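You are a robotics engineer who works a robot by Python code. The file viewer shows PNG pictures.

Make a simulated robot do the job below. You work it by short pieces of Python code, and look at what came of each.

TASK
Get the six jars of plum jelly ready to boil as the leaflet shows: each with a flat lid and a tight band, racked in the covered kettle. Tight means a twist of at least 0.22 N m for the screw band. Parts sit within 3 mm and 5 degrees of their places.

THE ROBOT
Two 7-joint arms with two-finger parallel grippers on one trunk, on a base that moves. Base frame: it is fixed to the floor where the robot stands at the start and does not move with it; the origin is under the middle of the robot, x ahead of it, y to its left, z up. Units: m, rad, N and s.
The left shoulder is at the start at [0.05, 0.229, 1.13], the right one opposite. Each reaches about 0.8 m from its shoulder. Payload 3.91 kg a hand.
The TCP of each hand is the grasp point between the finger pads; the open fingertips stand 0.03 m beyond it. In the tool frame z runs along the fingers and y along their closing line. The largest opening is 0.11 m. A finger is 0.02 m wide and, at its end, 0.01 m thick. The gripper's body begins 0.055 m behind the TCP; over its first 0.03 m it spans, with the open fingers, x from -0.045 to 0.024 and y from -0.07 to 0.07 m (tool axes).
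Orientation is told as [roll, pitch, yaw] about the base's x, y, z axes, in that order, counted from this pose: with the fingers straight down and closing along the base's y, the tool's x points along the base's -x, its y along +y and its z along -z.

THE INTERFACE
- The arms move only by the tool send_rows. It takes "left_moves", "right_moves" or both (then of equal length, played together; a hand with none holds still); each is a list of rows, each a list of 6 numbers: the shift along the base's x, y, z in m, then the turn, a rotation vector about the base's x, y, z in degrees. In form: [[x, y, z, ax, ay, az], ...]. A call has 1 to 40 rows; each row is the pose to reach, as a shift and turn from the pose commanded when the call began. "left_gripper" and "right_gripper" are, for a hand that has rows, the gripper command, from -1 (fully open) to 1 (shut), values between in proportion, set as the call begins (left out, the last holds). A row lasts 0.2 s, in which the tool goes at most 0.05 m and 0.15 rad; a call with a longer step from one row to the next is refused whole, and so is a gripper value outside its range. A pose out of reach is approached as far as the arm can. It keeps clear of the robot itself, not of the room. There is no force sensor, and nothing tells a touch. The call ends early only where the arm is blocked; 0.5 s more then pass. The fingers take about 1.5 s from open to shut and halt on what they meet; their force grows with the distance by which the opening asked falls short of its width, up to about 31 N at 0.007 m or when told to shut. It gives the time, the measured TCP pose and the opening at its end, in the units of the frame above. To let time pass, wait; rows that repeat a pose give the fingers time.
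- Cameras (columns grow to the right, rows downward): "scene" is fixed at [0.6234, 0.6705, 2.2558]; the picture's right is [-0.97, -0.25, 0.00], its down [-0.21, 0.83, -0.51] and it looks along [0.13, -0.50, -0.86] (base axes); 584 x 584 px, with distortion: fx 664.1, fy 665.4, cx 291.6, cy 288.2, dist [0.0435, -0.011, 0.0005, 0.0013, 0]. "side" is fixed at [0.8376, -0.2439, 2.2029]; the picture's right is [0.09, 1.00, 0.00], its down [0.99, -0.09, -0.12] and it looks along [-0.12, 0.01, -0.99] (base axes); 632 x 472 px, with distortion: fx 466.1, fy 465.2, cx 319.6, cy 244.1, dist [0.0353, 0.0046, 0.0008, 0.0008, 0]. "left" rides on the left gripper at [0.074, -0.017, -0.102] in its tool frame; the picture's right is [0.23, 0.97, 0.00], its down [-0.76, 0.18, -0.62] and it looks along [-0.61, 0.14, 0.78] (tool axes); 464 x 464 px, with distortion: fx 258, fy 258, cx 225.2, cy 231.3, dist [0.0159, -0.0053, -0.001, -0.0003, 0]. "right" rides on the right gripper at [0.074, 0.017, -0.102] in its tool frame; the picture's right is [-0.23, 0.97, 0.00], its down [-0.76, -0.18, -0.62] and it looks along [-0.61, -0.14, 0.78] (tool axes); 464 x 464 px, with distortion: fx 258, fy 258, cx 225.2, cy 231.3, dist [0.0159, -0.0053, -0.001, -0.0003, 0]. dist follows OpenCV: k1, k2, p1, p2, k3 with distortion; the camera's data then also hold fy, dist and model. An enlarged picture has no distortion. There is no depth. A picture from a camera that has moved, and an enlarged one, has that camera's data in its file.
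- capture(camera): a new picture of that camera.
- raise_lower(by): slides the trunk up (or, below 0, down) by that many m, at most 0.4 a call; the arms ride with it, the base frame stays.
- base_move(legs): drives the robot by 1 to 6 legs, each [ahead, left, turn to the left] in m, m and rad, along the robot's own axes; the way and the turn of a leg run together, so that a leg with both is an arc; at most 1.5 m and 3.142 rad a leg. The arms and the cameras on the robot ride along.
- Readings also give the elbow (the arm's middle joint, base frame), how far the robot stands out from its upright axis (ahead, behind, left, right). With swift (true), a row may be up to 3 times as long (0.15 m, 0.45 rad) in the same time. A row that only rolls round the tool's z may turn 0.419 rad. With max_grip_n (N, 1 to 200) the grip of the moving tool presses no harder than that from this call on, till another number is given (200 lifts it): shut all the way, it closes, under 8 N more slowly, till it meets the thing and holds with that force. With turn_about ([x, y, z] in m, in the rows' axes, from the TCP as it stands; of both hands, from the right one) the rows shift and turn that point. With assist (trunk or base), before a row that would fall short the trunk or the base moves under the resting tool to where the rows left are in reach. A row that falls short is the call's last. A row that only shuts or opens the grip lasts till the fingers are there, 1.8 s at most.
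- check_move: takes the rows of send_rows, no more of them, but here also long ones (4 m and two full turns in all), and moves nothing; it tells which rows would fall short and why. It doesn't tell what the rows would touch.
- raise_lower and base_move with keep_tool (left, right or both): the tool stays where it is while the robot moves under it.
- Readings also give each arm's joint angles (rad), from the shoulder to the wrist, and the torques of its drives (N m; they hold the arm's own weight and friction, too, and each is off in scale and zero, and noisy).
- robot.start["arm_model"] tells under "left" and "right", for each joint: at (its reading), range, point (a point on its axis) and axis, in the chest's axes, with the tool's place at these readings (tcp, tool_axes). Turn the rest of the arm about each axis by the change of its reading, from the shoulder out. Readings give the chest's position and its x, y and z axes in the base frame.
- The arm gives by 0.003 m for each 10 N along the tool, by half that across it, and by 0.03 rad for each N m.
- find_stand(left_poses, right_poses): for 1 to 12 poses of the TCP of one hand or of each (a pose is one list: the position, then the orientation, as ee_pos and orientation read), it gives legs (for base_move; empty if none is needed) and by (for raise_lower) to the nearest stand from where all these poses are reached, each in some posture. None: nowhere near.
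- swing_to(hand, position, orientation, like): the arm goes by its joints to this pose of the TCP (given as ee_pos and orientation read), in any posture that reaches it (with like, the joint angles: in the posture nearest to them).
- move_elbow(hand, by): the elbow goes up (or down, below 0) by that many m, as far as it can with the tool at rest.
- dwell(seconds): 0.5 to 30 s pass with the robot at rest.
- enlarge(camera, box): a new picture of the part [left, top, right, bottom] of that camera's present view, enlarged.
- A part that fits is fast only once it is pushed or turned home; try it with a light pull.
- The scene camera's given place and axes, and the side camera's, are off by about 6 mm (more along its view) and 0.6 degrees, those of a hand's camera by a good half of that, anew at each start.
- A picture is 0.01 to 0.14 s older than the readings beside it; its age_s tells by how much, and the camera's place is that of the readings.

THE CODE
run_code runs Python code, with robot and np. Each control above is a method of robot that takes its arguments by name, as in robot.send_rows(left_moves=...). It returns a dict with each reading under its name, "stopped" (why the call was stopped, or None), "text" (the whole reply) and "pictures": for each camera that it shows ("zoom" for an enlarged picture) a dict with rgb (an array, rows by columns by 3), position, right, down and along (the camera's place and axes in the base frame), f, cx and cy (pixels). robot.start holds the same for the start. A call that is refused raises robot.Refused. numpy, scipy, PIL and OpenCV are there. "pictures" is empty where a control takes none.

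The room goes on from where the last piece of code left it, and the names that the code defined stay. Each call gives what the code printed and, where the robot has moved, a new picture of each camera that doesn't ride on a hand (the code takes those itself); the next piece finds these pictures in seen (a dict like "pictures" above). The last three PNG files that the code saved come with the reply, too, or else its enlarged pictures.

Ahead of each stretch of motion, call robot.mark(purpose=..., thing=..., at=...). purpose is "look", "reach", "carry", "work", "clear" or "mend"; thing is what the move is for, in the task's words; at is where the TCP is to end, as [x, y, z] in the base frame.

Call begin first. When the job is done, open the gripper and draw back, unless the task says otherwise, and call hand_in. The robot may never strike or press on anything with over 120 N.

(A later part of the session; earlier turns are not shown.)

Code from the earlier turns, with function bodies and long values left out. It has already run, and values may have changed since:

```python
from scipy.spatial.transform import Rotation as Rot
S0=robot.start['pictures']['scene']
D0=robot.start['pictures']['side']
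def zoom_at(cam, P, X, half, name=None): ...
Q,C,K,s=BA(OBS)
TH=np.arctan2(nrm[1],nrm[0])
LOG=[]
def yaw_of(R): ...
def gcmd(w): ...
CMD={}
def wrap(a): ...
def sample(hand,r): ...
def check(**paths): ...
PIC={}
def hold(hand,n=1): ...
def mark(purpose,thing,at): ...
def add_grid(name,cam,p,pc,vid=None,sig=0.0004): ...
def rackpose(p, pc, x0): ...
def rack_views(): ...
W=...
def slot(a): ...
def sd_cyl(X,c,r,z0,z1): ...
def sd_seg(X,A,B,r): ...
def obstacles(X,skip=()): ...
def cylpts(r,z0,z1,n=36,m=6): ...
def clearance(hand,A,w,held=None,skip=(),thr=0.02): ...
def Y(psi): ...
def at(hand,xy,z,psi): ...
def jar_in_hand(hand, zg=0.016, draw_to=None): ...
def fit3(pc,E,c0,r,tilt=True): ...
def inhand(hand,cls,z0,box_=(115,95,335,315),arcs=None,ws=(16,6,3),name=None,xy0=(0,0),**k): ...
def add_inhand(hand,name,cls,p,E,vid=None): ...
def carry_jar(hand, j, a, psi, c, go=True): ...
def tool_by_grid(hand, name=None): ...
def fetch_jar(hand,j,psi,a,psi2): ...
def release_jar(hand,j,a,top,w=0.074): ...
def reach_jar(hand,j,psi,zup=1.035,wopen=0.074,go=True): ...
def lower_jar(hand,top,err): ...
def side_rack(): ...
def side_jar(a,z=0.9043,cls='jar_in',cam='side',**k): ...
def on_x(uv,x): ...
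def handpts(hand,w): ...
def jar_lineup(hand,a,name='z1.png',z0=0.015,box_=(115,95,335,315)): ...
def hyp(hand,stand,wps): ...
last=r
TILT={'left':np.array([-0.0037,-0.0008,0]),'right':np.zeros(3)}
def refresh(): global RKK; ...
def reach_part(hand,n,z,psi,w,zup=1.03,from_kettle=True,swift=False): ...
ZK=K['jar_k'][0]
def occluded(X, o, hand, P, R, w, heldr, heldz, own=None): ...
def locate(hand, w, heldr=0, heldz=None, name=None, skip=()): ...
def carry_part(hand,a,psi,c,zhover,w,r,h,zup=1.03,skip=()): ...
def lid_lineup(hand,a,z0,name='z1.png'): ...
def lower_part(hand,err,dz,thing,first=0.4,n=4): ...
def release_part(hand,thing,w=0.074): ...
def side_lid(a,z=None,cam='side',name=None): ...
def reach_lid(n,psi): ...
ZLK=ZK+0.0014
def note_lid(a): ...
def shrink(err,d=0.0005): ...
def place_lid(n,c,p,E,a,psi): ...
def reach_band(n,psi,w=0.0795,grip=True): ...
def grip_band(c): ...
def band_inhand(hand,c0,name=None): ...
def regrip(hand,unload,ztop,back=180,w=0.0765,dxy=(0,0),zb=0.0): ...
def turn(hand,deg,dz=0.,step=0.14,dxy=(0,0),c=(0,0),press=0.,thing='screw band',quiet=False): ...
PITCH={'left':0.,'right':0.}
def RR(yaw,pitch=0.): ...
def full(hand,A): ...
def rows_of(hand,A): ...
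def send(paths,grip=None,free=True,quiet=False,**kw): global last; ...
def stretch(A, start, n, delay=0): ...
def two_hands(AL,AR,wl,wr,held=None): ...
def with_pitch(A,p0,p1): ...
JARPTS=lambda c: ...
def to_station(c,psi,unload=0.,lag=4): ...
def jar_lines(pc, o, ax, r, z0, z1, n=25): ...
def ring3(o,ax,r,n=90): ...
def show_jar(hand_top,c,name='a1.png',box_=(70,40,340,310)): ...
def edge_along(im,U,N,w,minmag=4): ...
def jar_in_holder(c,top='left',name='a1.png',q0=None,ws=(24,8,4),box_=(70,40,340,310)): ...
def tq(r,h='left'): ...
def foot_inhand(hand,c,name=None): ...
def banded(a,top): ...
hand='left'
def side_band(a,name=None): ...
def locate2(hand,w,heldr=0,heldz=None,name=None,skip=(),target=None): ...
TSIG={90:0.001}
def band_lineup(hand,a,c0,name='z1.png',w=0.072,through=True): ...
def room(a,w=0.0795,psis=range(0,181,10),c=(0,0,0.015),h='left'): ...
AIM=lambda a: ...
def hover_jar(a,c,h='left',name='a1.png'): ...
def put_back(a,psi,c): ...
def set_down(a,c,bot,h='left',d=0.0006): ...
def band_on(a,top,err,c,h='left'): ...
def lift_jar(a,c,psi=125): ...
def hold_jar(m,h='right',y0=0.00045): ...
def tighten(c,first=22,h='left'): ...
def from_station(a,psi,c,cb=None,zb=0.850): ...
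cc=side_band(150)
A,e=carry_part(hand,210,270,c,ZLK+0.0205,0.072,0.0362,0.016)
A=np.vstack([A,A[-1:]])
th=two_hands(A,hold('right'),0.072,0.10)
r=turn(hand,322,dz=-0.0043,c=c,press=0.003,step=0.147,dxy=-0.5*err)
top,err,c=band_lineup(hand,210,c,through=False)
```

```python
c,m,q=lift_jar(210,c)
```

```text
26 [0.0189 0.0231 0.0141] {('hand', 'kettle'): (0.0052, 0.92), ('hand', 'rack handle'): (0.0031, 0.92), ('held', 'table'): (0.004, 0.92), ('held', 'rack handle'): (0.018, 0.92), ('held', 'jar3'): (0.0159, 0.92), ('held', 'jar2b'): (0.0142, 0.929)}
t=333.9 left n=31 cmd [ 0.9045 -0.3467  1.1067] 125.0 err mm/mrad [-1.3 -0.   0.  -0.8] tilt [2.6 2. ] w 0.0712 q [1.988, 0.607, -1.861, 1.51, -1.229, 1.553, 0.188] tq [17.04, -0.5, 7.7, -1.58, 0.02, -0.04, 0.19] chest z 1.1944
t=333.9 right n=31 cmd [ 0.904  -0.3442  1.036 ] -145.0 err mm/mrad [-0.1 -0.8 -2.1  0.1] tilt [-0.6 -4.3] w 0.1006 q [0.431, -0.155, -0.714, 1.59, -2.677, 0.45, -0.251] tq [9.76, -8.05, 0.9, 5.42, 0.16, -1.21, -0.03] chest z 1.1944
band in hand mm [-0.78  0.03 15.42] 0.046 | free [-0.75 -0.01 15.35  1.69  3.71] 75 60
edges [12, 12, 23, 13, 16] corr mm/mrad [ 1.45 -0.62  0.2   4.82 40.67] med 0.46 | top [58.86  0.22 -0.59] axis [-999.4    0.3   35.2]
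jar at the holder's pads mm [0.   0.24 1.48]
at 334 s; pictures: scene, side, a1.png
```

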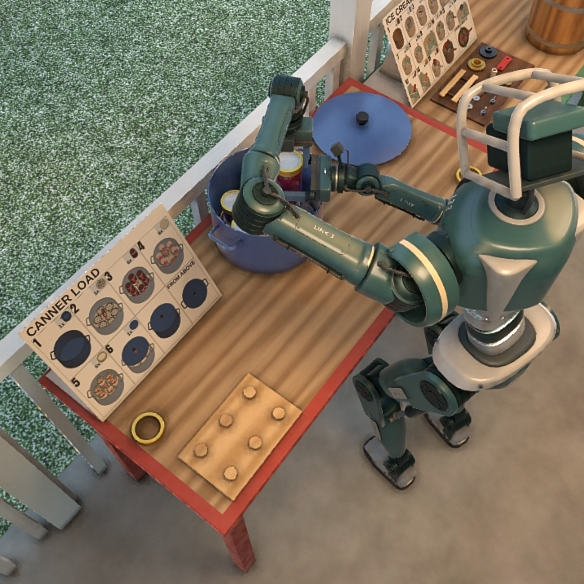

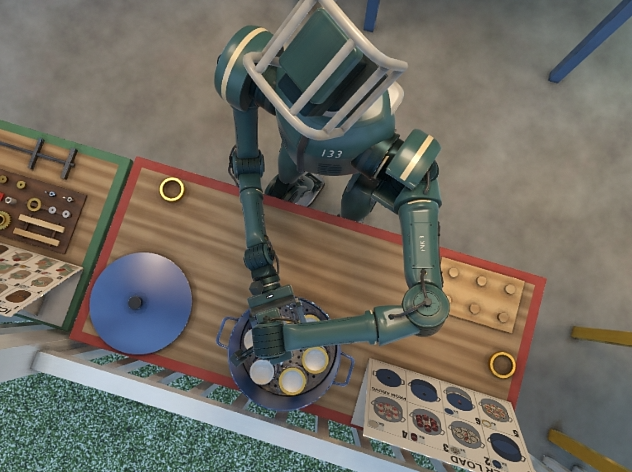

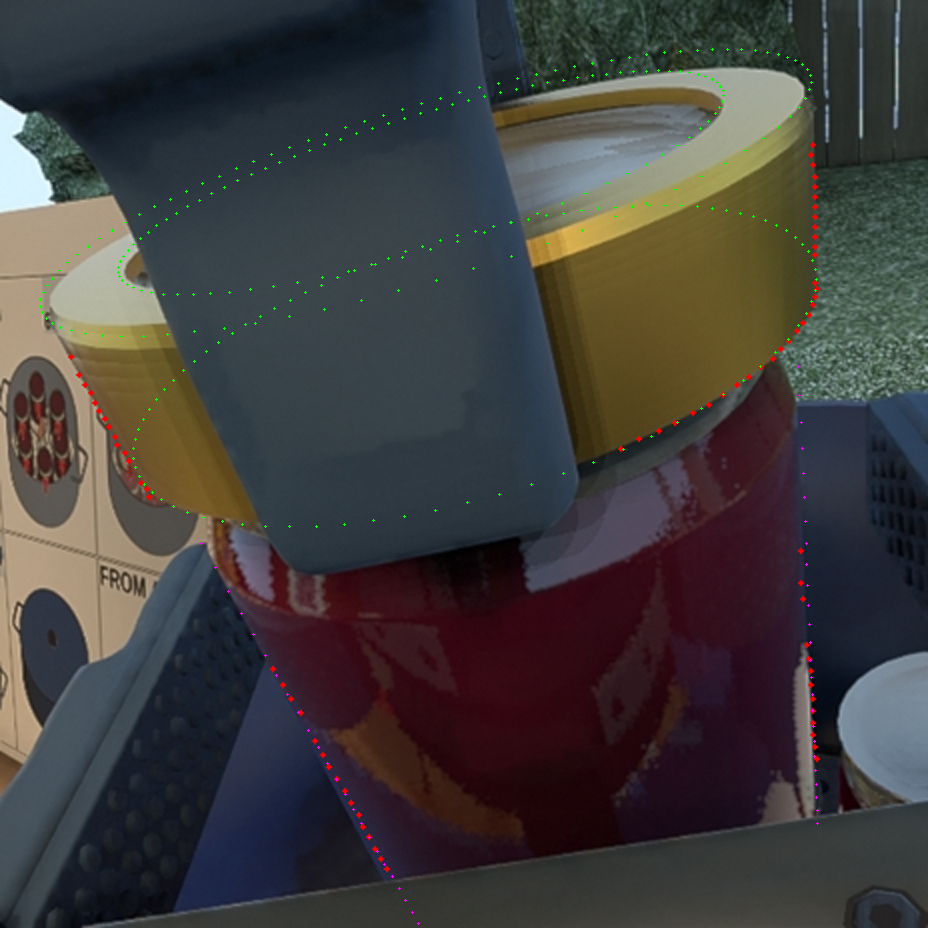

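```python
def tighten(c,first=42,h='left'):
    tot=0; d=first
    while True:
        r=turn(h,d,dz=-0.0048*d/360,c=c,quiet=True,step=0.147); tot+=d; t_,ye=tq(r,h); est=0.6*t_+0.4*(ye-0.003)/0.028
        print(round(tot),'torque',round(t_,3),'yaw err mrad',round(ye*1000,1),'est',round(est,2),'q7',r[h+'_joint angles'][6],r['left_width'],r['right_width'])
        if t_>0.42 and est>0.40: return tot
        d=12 if est<0.15 else max(5,(0.62-est)/0.04)
        if abs(r[h+'_joint angles'][6])+np.radians(d)>2.8 or tot>165: raise RuntimeError('no room')
hold_jar(m); tot=tighten(c)
xt,c=band_inhand('left',c); PIC['right']=sample('right',last); m,q=jar_in_holder(c,q0=q[:3],ws=(12,6,4)); print(room(210,c=c,psis=range(160,250,10)))
```

```text
holder 0.0672
42 torque 0.438 yaw err mrad 6.0 est 0.31 q7 -0.525 0.0712 0.0672
50 torque 0.368 yaw err mrad 13.0 est 0.36 q7 -0.653 0.0712 0.0672
STOPPED t: 339.5
left_ee_pos: [0.906, -0.347, 1.1074]
left_orientation: [-0.002, 0.007, 0.833]
left_width: 0.0712
left_joint angles: [1.925, 0.62, -1.772, 1.504, -1.285, 1.595, -0.75]
left_joint torques: [16.38, -0.14, 7.16, -1.54, 0.02, 0.22, 0.17]
left_elbow: [0.8856, -0.0462, 1.2835]
right_ee_pos: [0.9051, -0.3489, 1.0349]
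right_orientation: [1.677, 1.558, -1.284]
right_width: 0.0672
right_joint angles: [0.412, -0.178, -0.693, 1.592, -2.733, 0.457, -0.251]
right_joint torques: [8.21, -12.69, 1.39, 5.73, -0.01, -1.2, 0.01]
right_elbow: [0.4406, -0.3979, 0.9237]
left joints allow a turn about the tool's z of: [2.269, -4.014]
trunk travel left (down, up): [-0.415, 0.088]
robot x, y, heading: [0.3996, -0.1584, -0.696]
stands out: [0.566, 0.295, 0.461, 0.295]
chest position: [0.4015, -0.1559, 1.1949]
chest axes: [[0.7664, -0.6423, -0.0004], [0.6423, 0.7664, -0.0001], [0.0004, -0.0002, 1.0]]
stopped in row 2 (right hand): the arm was blocked; the commanded pose is now the measured one
Traceback (most recent call last):
  File "code133", line 10, in <module>
    hold_jar(m); tot=tighten(c)
                     ~~~~~~~^^^
  File "code133", line 5, in tighten
    r=turn(h,d,dz=-0.0048*d/360,c=c,quiet=True,step=0.147); tot+=d; t_,ye=tq(r,h); est=0.6*t_+0.4*(ye-0.003)/0.028
  File "code89", line 27, in send
    if r['stopped']: print('STOPPED',r['text']); raise RuntimeError('stopped')
                                                 ^^^^^^^^^^^^^^^^^^^^^^^^^^^^^
RuntimeError: stopped
at 339 s; pictures: scene, side
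```

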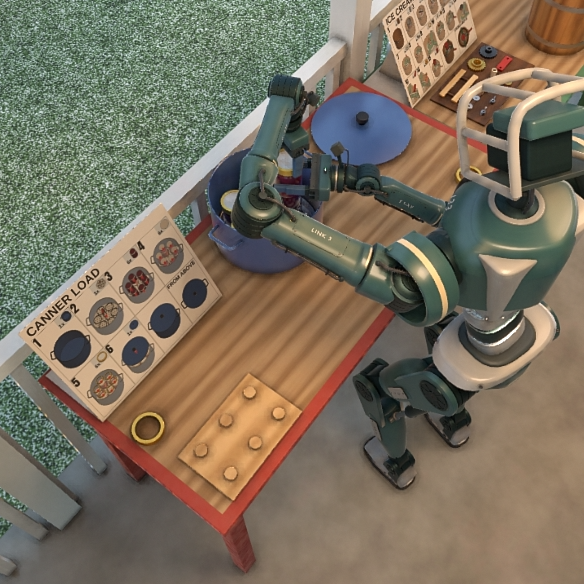

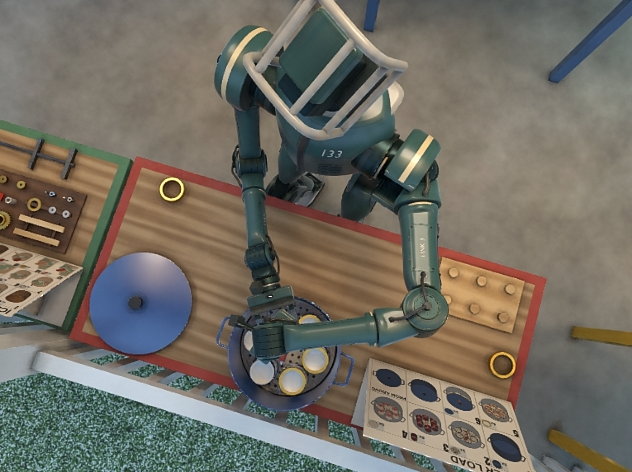

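```python
r=last; am=robot.start['arm_model']['right']
print(am if not isinstance(am,dict) else {k:(v if k!='joints' else [j['range'] for j in v]) for k,v in am.items()})
for L in LOG[-8:]: print(L[0],L[1],np.round(L[2],4),np.round(L[3],4),L[6],L[7])
PIC['left']=sample('left',r); PIC['right']=sample('right',r)
xt,c=band_inhand('left',c); m,q=jar_in_holder(c,q0=q[:3],ws=(12,6,4))
zoom_at('side',D0,np.array([0.45,-0.37,1.0]),0.2,'a2.png'); zoom_at('scene',S0,np.array([0.6,-0.35,1.0]),0.35,'a3.png')
```

```text
{'at': [1.73556, 0.86638, -1.20864, 2.02929, -1.24023, 1.95058, -1.8949], 'range': [[-1.15192, 2.96706], [-0.40143, 2.56563], [-2.56563, 2.56563], [0.03491, 2.51327], [-2.86234, 2.86234], [-2.00713, 2.00713], [-3.00197, 3.00197]], 'point': [[0.05, -0.1646, 0.0], [0.05, -0.229, 0.0], [0.1094, -0.2999, 0.0099], [0.2609, -0.4531, 0.0422], [0.3065, -0.3769, 0.0839], [0.3668, -0.1973, 0.1596], [0.3668, -0.1973, 0.1046]], 'axis': [[0.0, -1.0, 0.0], [0.1639, 0.0, -0.9865], [0.6388, -0.762, 0.1062], [-0.4196, -0.2294, 0.8783], [0.2956, 0.8803, 0.3711], [-0.9479, 0.3184, -0.0002], [0.0004, 0.0004, -1.0]], 'slides': [False, False, False, False, False, False, False], 'tcp': [0.3668, -0.1973, -0.0304], 'tool_axes': [[-1.0, -0.0001, -0.0004], [-0.0001, 1.0, 0.0004], [0.0004, 0.0004, -1.0]]}
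318.1 left [ 0.8775 -0.359   0.9423  4.3157] [ 0.8769 -0.3588  0.9419] [1.623, 0.585, -1.845, 1.59, -1.531, 1.325, 2.866] [15.42, 0.61, 6.59, -0.04, -0.08, -0.01, 0.2]
319.1 left [ 0.8776 -0.3593  0.9276  4.3157] [ 0.8761 -0.3592  0.928 ] [1.599, 0.576, -1.854, 1.578, -1.548, 1.304, 2.866] [14.11, 0.63, 5.62, -0.07, -0.19, -0.12, 0.17]
327.5 left [ 0.8772 -0.3595  0.9203 -1.3042] [ 0.8766 -0.3598  0.9234] [1.58, 0.576, -1.836, 1.571, -1.564, 1.314, -2.751] [12.49, 1.31, 5.15, 0.2, -0.28, -0.14, 0.05]
333.9 left [ 0.9045 -0.3467  1.1067  1.785 ] [ 0.9033 -0.3467  1.1068] [1.988, 0.607, -1.861, 1.51, -1.229, 1.553, 0.188] [17.04, -0.5, 7.7, -1.58, 0.02, -0.04, 0.19]
333.9 right [ 0.904  -0.3442  1.036  -2.9274] [ 0.9039 -0.345   1.0339] [0.431, -0.155, -0.714, 1.59, -2.677, 0.45, -0.251] [9.76, -8.05, 0.9, 5.42, 0.16, -1.21, -0.03]
335.2 right [ 0.904  -0.3442  1.036  -2.9274] [ 0.904  -0.3444  1.0342] [0.433, -0.157, -0.714, 1.588, -2.677, 0.454, -0.251] [10.21, -6.84, 1.13, 5.29, 0.14, -1.23, 0.0]
337.1 left [ 0.904  -0.3467  1.1062  1.052 ] [ 0.9029 -0.3466  1.1064] [1.943, 0.618, -1.798, 1.51, -1.265, 1.585, -0.525] [16.37, 0.22, 7.0, -2.11, -0.16, 0.35, -0.32]
338.0 left [ 0.9039 -0.3466  1.1061  0.915 ] [ 0.903  -0.3465  1.1062] [1.934, 0.623, -1.784, 1.513, -1.274, 1.592, -0.653] [16.85, 0.8, 7.54, -1.63, -0.31, 0.59, -0.25]
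band in hand mm [ 1.01  0.   15.93] 0.053 | free [ 1.09  0.   15.78  2.59 -6.31] 75 60
edges [14, 0, 41, 11, 22] corr mm/mrad [ 1.78 -0.08 -0.33  3.56 33.73] med 0.37 | top [57.2   0.62  0.15] axis [-999.6   -3.8   28.8]
jar at the holder's pads mm [0.  0.4 1.8]
at 339 s; pictures: a1.png, a2.png, a3.png
```

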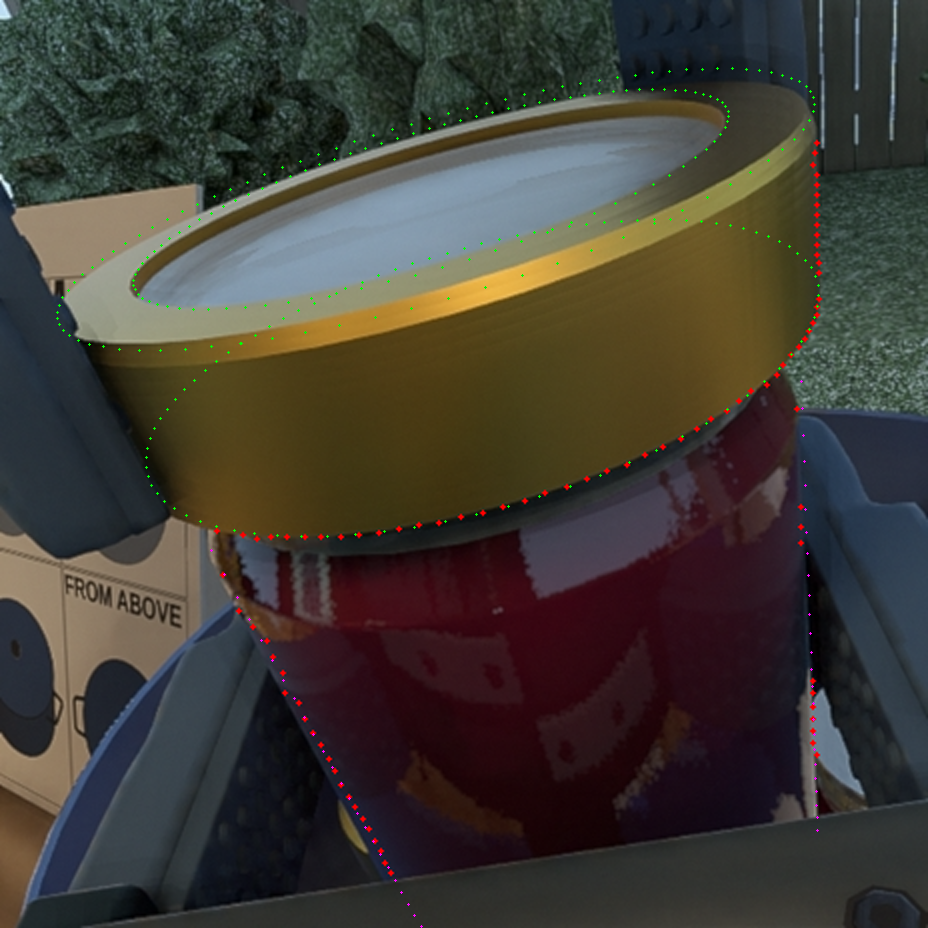

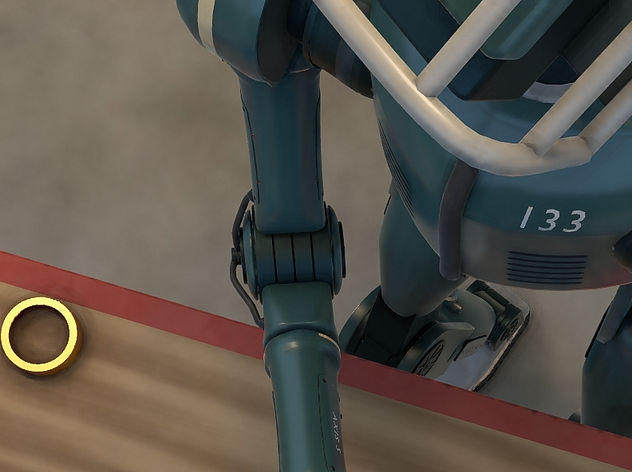

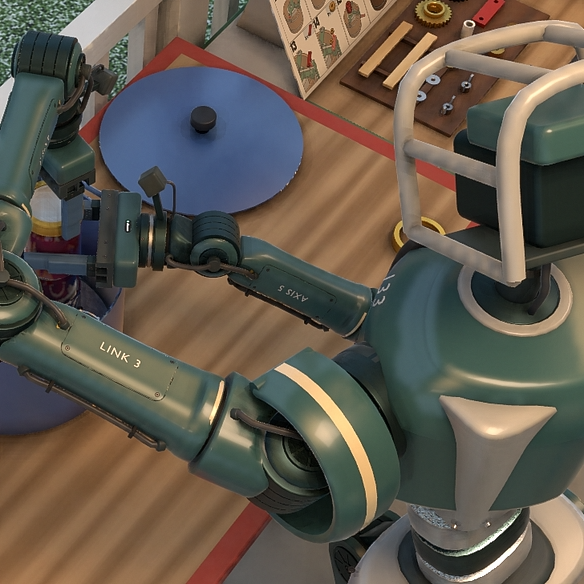

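```python
r=robot.dwell(seconds=0.5); last=r; print(r['text'])
```

```text
t: 340.0
left_ee_pos: [0.906, -0.347, 1.1073]
left_orientation: [-0.002, 0.005, 0.833]
left_width: 0.0712
left_joint angles: [1.925, 0.62, -1.772, 1.504, -1.285, 1.595, -0.75]
left_joint torques: [16.98, 0.38, 6.72, -1.27, 0.01, 0.18, 0.09]
left_elbow: [0.8856, -0.0462, 1.2835]
right_ee_pos: [0.905, -0.3489, 1.0349]
right_orientation: [1.666, 1.558, -1.295]
right_width: 0.0672
right_joint angles: [0.412, -0.178, -0.693, 1.592, -2.733, 0.457, -0.251]
right_joint torques: [8.26, -12.48, 1.3, 5.88, 0.01, -1.22, 0.06]
right_elbow: [0.4406, -0.3979, 0.9237]
trunk travel left (down, up): [-0.415, 0.088]
robot x, y, heading: [0.3996, -0.1584, -0.696]
stands out: [0.566, 0.295, 0.461, 0.295]
chest position: [0.4014, -0.1559, 1.1949]
chest axes: [[0.7664, -0.6423, -0.0004], [0.6423, 0.7664, -0.0001], [0.0004, -0.0001, 1.0]]
at 340 s; pictures: scene, side
```

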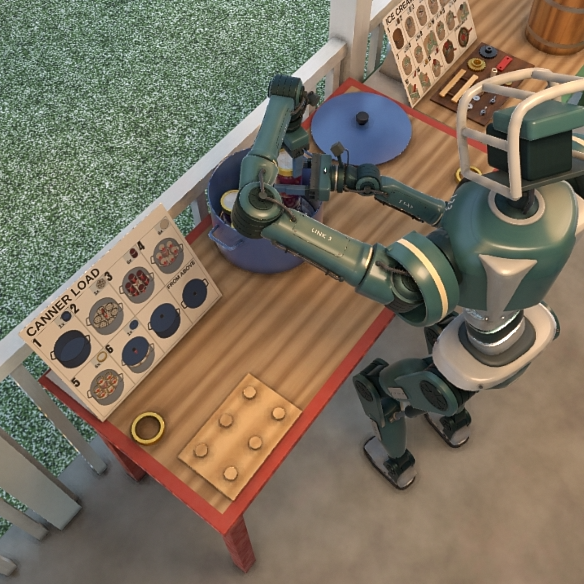

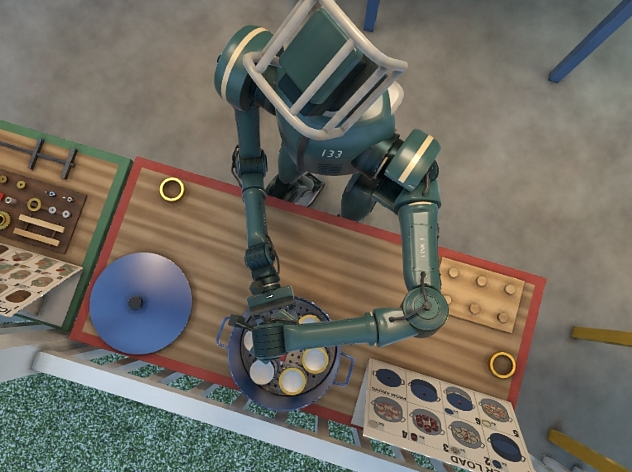

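```python
mark('mend','jar of plum jelly',r['right_ee_pos']); r=robot.move_elbow(hand='right',by=0.025); last=r; print(r['text'])
PIC['left']=sample('left',r); PIC['right']=sample('right',r)
xt,c=band_inhand('left',c); m,q=jar_in_holder(c,q0=q[:3],ws=(12,6,4))
```

```text
t: 340.4
left_ee_pos: [0.906, -0.347, 1.1074]
left_orientation: [-0.002, 0.005, 0.833]
left_width: 0.0712
left_joint angles: [1.925, 0.62, -1.772, 1.504, -1.285, 1.595, -0.75]
left_joint torques: [16.59, -0.12, 7.04, -1.73, -0.06, 0.38, 0.09]
left_elbow: [0.8856, -0.0462, 1.2835]
right_ee_pos: [0.905, -0.3489, 1.0349]
right_orientation: [1.681, 1.557, -1.279]
right_width: 0.0672
right_joint angles: [0.412, -0.178, -0.693, 1.592, -2.733, 0.457, -0.251]
right_joint torques: [8.32, -11.85, 1.34, 5.82, -0.01, -1.25, 0.01]
right_elbow: [0.4406, -0.3979, 0.9237]
right hand out of reach, approached as far as the arm can: row 1
trunk travel left (down, up): [-0.415, 0.088]
robot x, y, heading: [0.3996, -0.1584, -0.696]
stands out: [0.566, 0.295, 0.461, 0.295]
chest position: [0.4014, -0.1559, 1.1949]
chest axes: [[0.7664, -0.6423, -0.0004], [0.6423, 0.7664, -0.0001], [0.0004, -0.0001, 1.0]]
band in hand mm [ 1.01  0.01 15.93] 0.056 | free [ 1.09  0.01 15.77  2.67 -6.22] 75 60
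edges [14, 0, 42, 11, 21] corr mm/mrad [ 1.76 -0.   -0.43  5.32 32.57] med 0.36 | top [57.2   0.63  0.16] axis [-999.6   -3.9   28.8]
jar at the holder's pads mm [0.   0.41 1.8 ]
at 340 s; pictures: scene, side, a1.png
```

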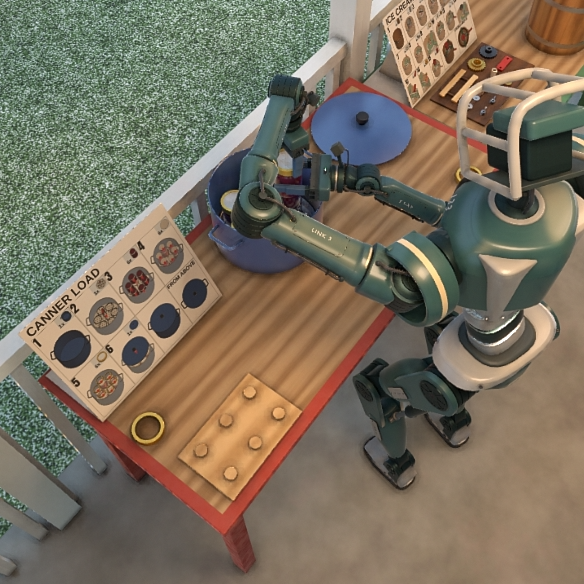

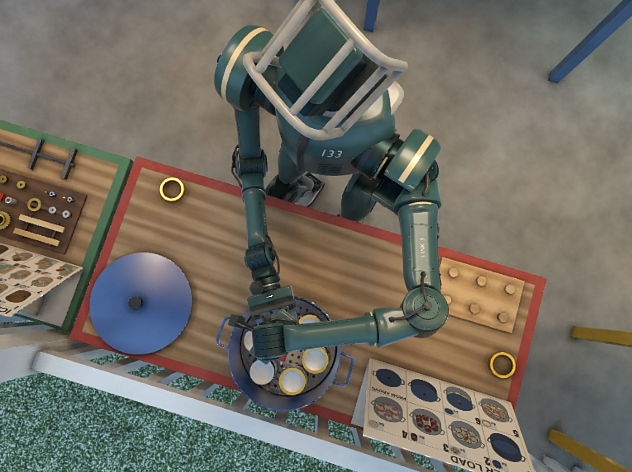

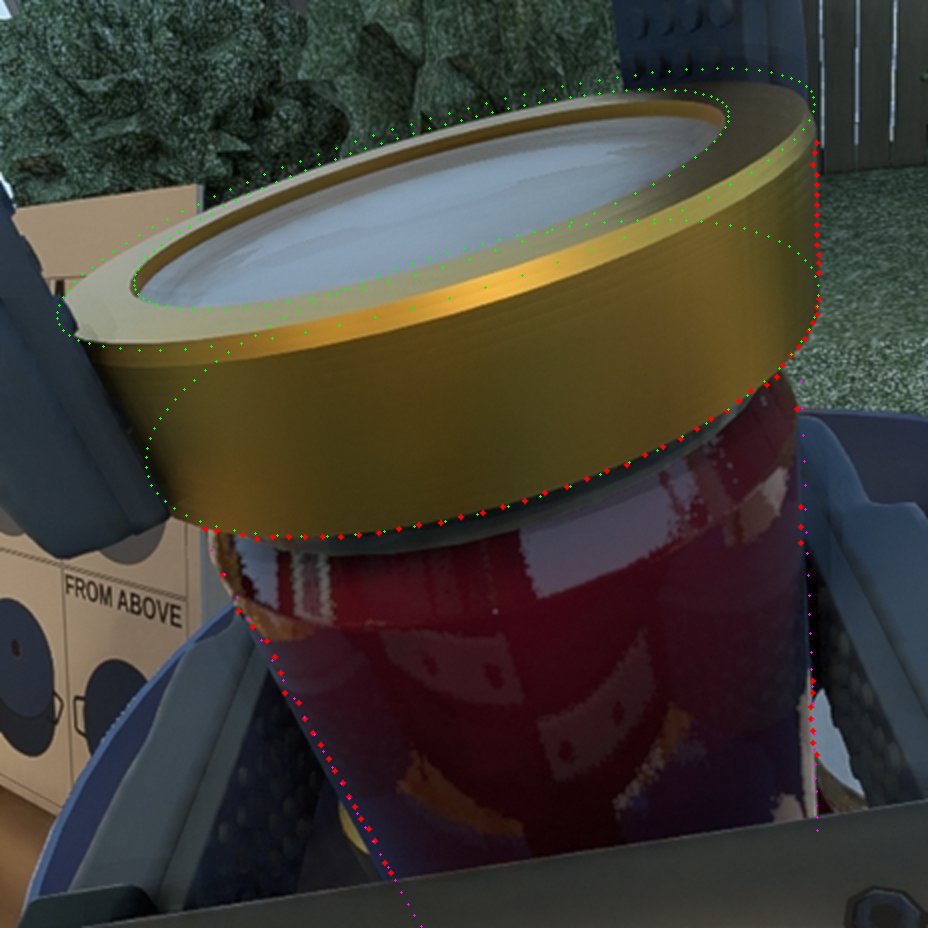

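```python
for h in ('left','right'):
    P,R,p=PIC[h]; y=CMD[h][3]+(wrap(yaw_of(R)-CMD[h][3]) if h=='left' else 0); CMD[h]=np.r_[P,y]
    TILT[h]=Rot.from_matrix(R@RR(y,PITCH[h]).T).as_rotvec(); print(h,CMD[h],np.degrees(y-TH),TILT[h])
for d in ([-0.0257,-0.0307,0],[-0.04,-0.03,0],[0,-0.04,0],[0,-0.04,0.02]):
    f=np.linspace(0,1,6)[1:]; rows=[[*(np.array(d)*t).tolist(),0,0,0] for t in f]; print(d,robot.check_move(left_moves=rows,right_moves=rows)['text'])
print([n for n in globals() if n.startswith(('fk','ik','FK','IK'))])
```

```text
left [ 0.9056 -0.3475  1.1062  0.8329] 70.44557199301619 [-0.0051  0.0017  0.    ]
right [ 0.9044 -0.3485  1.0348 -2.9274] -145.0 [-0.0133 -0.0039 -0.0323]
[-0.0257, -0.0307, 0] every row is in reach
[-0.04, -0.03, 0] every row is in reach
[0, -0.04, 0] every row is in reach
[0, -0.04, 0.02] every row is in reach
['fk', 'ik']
at 340 s; pictures: scene, side
```

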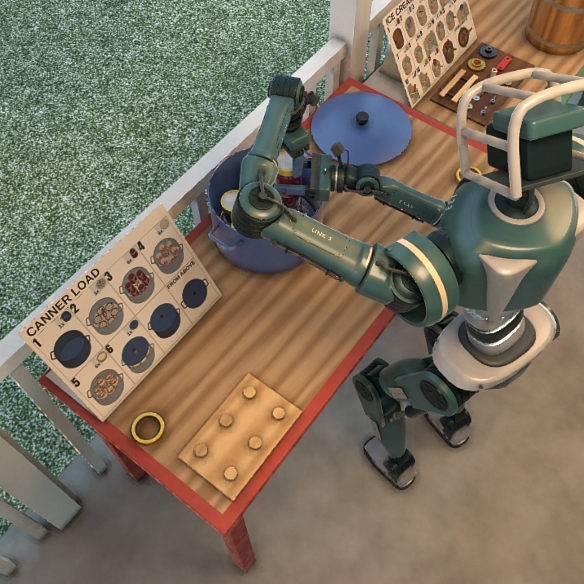

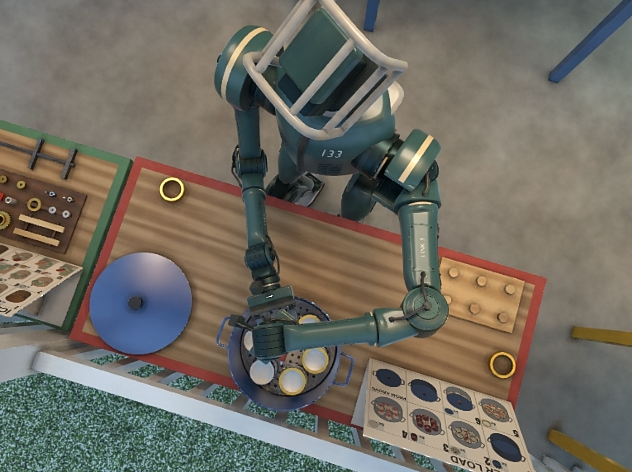

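```python
PHI=45; YH=Y(PHI)-np.pi; dirv=np.array([np.cos(Y(PHI)),np.sin(Y(PHI)),0]); ST=np.array([0.880,-0.393,1.036]); WAIT=np.r_[ST-0.19*dirv+[0,0,0.006],YH]
d=np.r_[ST[:2]-CMD['right'][:2],0]; dy=YH-CMD['right'][3]; n=6; f=np.linspace(0,1,n+1)[1:]; f=0.5*f+0.5*(3*f*f-2*f**3)
B=np.array([CMD['right']+np.r_[d*t,dy*t] for t in f]); A=np.array([CMD['left']+np.r_[d*t,dy*t+0.0323*min(1,(i+1)/3)] for i,t in enumerate(f)])
print(two_hands(A,B,0.072,0.068),clearance('left',A,0.072,JARPTS(c))); ck=check(left=A,right=B); assert 'every row' in ck,ck
mark('mend','jar of plum jelly',B[-1]); r=send({'left':A,'right':B},free=False); print(r['right_elbow'])
xt,c=band_inhand('left',c); m,q=jar_in_holder(c,q0=q[:3],ws=(12,6,4))
```

```text
[0.0272 0.0218] {}
t=342.0 left n=6 cmd [ 0.8812 -0.392   1.1062] 82.3 err mm/mrad [-0.5 -0.6  0.6 -1.5] tilt [5.4 1.7] w 0.0712 q [1.915, 0.469, -1.768, 1.405, -1.262, 1.59, -0.497] tq [16.65, 1.47, 7.36, -1.68, -0.02, 0.19, 0.06] chest z 1.1949
t=342.0 right n=6 cmd [ 0.88   -0.393   1.0348] -135.0 err mm/mrad [0.8 0.6 0.2 0.8] tilt [-1.8 -3. ] w 0.0672 q [0.681, 0.192, -0.915, 1.6, -2.053, 0.316, -0.412] tq [12.42, -2.54, 3.77, 4.17, 0.11, -1.31, 0.03] chest z 1.1949
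[0.4224, -0.5283, 0.9656]
band in hand mm [ 1.02  0.02 15.92] 0.048 | free [ 1.13 -0.03 15.66  2.65 -5.08] 75 60
edges [13, 0, 42, 13, 15] corr mm/mrad [ 1.02 -0.21  1.42  5.04 23.  ] med 0.42 | top [56.78  0.54  0.56] axis [-999.8   -3.4   21.3]
jar at the holder's pads mm [0.   0.35 1.77]
at 342 s; pictures: scene, side, a1.png
```

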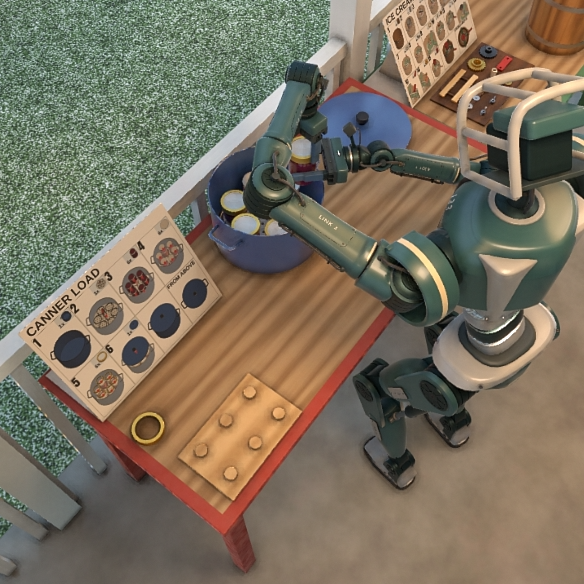

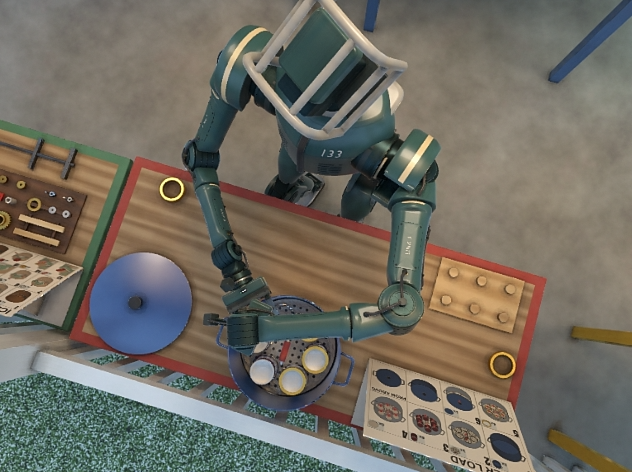

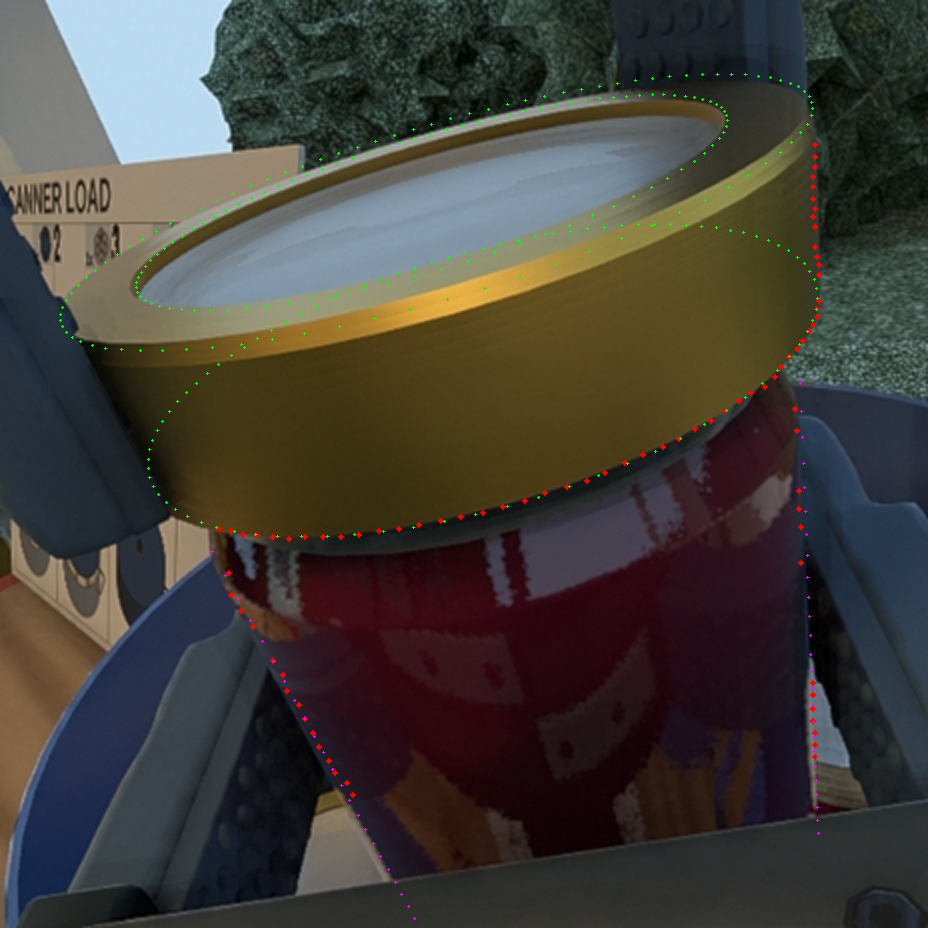

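```python
tot=tighten(c,first=5); print(last['right_joint angles'],last['right_joint torques'])
xt,c=band_inhand('left',c); print(room(210,c=c,psis=range(160,250,10)))
```

```text
5 torque 1.028 yaw err mrad 37.6 est 1.11 q7 -0.546 0.0716 0.0672
[0.646, 0.168, -0.88, 1.607, -2.142, 0.332, -0.379] [12.34, -1.08, 3.2, 3.77, 0.39, -0.97, 0.31]
band in hand mm [ 1.7  -0.04 16.03] 0.05 | free [ 1.76 -0.06 15.89  0.76 -4.63] 75 59
{160: np.float64(-0.3), 170: np.float64(-0.7), 180: np.float64(0.4), 190: np.float64(-0.3), 200: np.float64(1.9), 210: np.float64(7.2), 220: np.float64(5.0), 230: np.float64(2.9), 240: np.float64(3.6)}
at 343 s; pictures: scene, side, 1017_zoom.png
```

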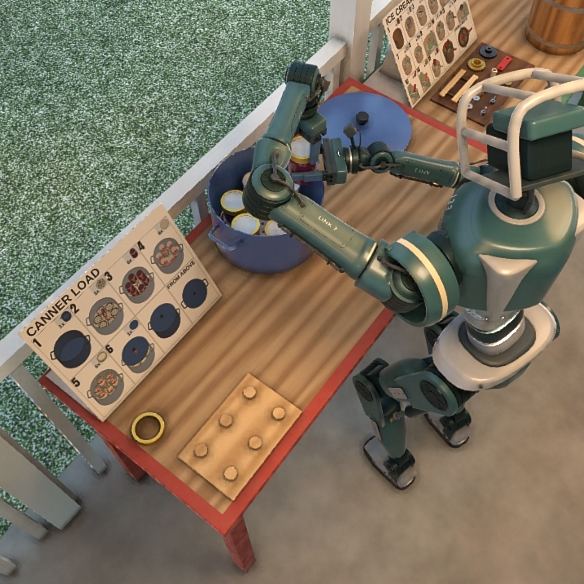

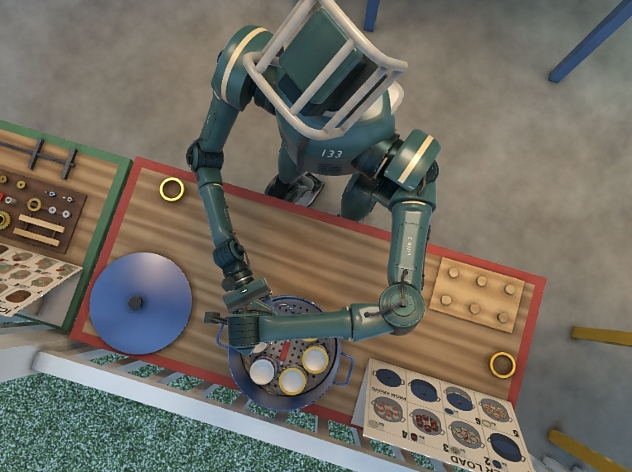

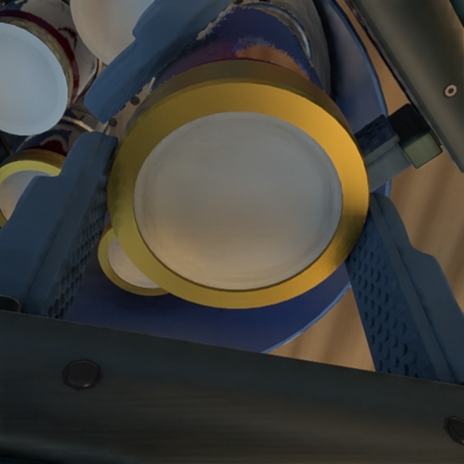

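```python
c,fb,bot,top=put_back(210,212,c)
```

```text
0.1002 0.0715
band in hand mm [ 1.73  0.06 16.14] 0.046 | free [ 1.74  0.07 16.12  0.01 -3.24] 75 59
delay 0 21 [0.0282 0.0372 0.0141] {('held', 'jar2b'): (0.016, 0.968), ('held', 'jar3'): (0.0185, 1.005), ('held', 'rack handle'): (0.0188, 0.968)}
t=348.4 left n=21 cmd [ 0.8748 -0.3595  0.9682] 212.0 err mm/mrad [-1.6 -1.   0.9  3. ] tilt [-2.1  5.3] w 0.0715 q [1.857, 0.529, -2.086, 1.609, -1.318, 1.203, 1.829] tq [17.86, 0.87, 7.36, -1.63, -0.06, -0.1, 0.14] chest z 1.193
t=348.4 right n=21 cmd [ 0.7042 -0.465   1.042 ] -135.0 err mm/mrad [ 1.4 -0.7  0.6  2. ] tilt [ 0.9 -2.7] w 0.1002 q [0.511, 0.846, -0.874, 2.128, -1.614, 0.175, -0.588] tq [8.31, 3.88, 3.77, 3.5, 0.14, -0.98, -0.02] chest z 1.193
band in hand mm [ 1.99 -0.04 15.56] 0.041 | free [ 2.06 -0.04 15.42  2.43 -4.47] 75 60
foot in hand [  1.13  -0.43 114.86] 70 0.055
locate {150: 60, 330: 15, 270: 128} holes 6 corr [ 0.85  1.06 -0.45 -1.68 -0.   -0.18] sd [0.18 0.2  0.21] res 0.051 {330: [-0.06, 0.01], 270: [0.05, -0.07], 150: [-0.5, -0.17]}
foot [ 0.8745 -0.3593  0.8519] off aim mm [-1.77 -0.03] off ring [-2.04  0.36] top off aim [-0.31  0.11] bias [-0.77  0.02  0.48]
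at 348 s; pictures: scene, side, a2.png, a1.png
```

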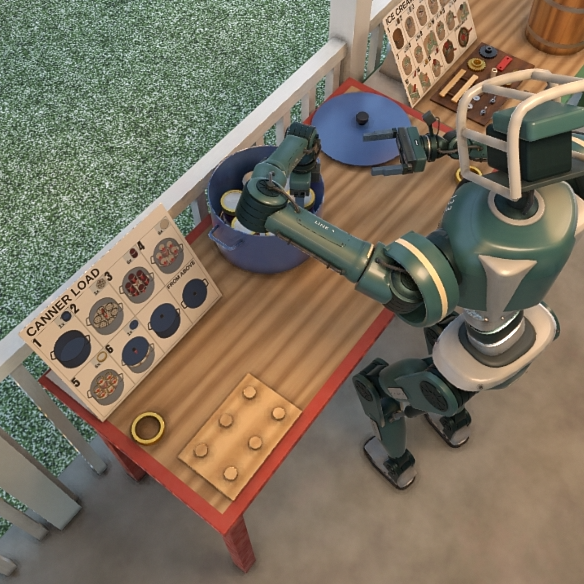

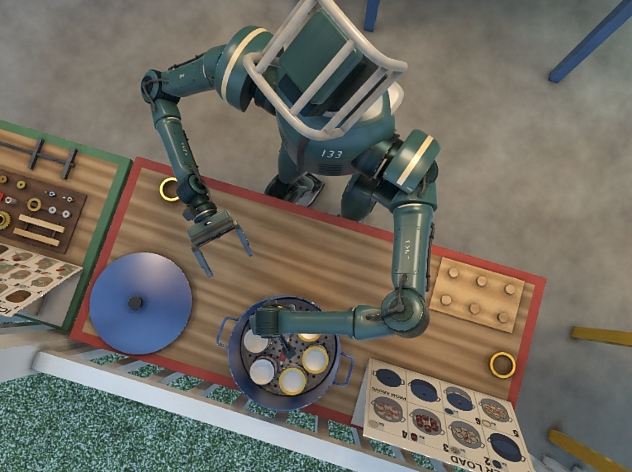

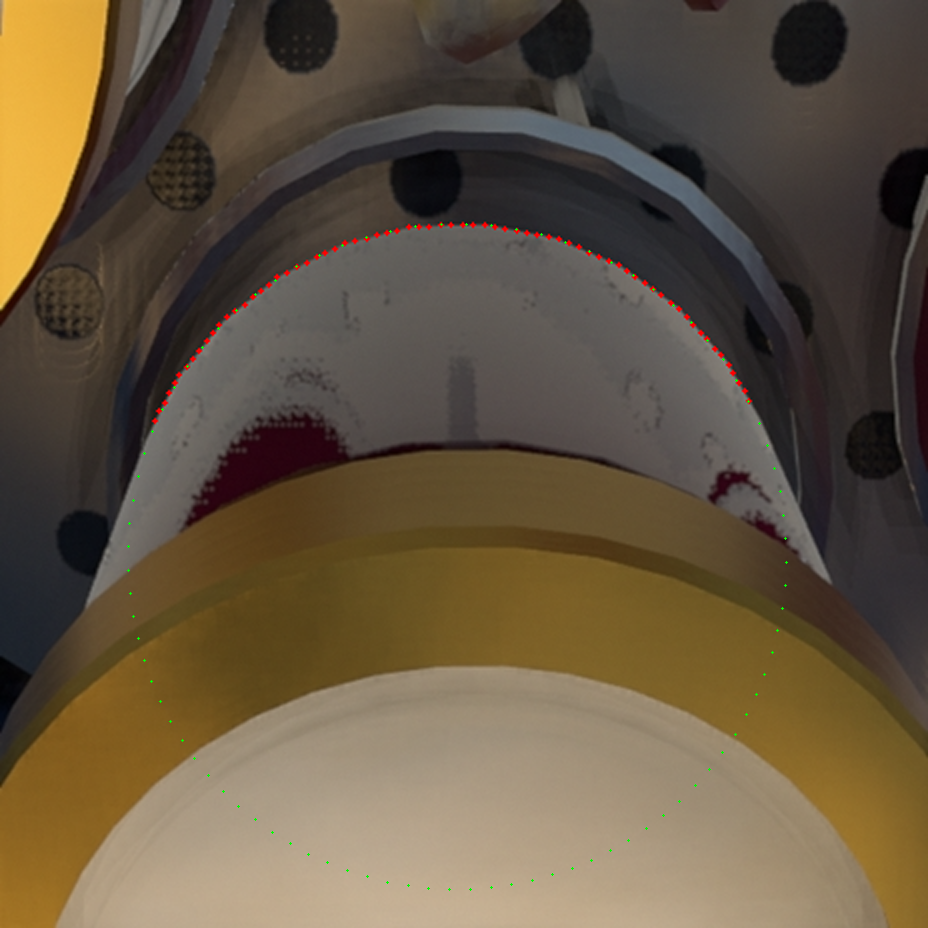

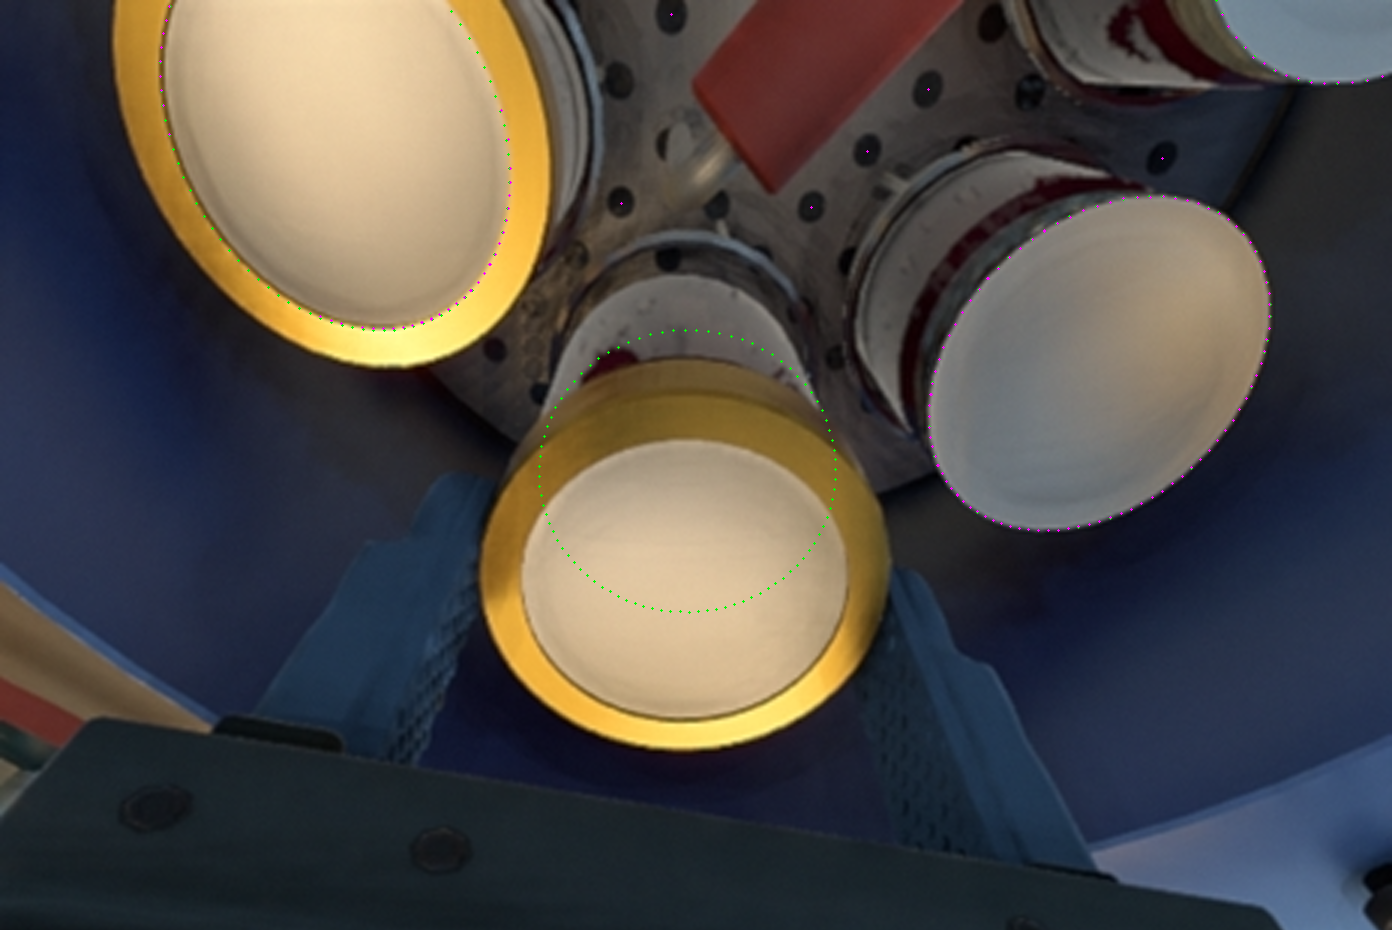

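```python
c,top=set_down(210,c,np.r_[AIM(210)+[-0.0007,0.0003],bot[2]],d=0)
```

```text
t=349.9 left n=6 cmd [ 0.8755 -0.3598  0.9221] 212.0 err mm/mrad [-2.   0.4  1.8  2.6] tilt [-2.9  3.3] w 0.0715 q [1.772, 0.508, -2.115, 1.578, -1.379, 1.126, 1.84] tq [16.09, 0.1, 6.36, -0.73, -0.08, -0.07, 0.18] chest z 1.193
band in hand mm [ 1.94 -0.02 15.73] 0.049 | free [ 2.03 -0.03 15.53  3.4  -5.53] 75 60
locate {150: 45, 270: 94} holes 3 corr [ 1.3  -0.6   0.15 -1.58 -0.05 -0.21] sd [0.17 0.19 0.21] res 0.05 {270: [-0.0, -0.06], 150: [-0.42, -0.16]}
top [ 0.8767 -0.3598  0.9083] above rim 3.44 off ring [ 0.15 -0.08] off aim [ 0.41 -0.47] foot off aim [-0.79 -0.66]
at 350 s; pictures: scene, side, a1.png
```

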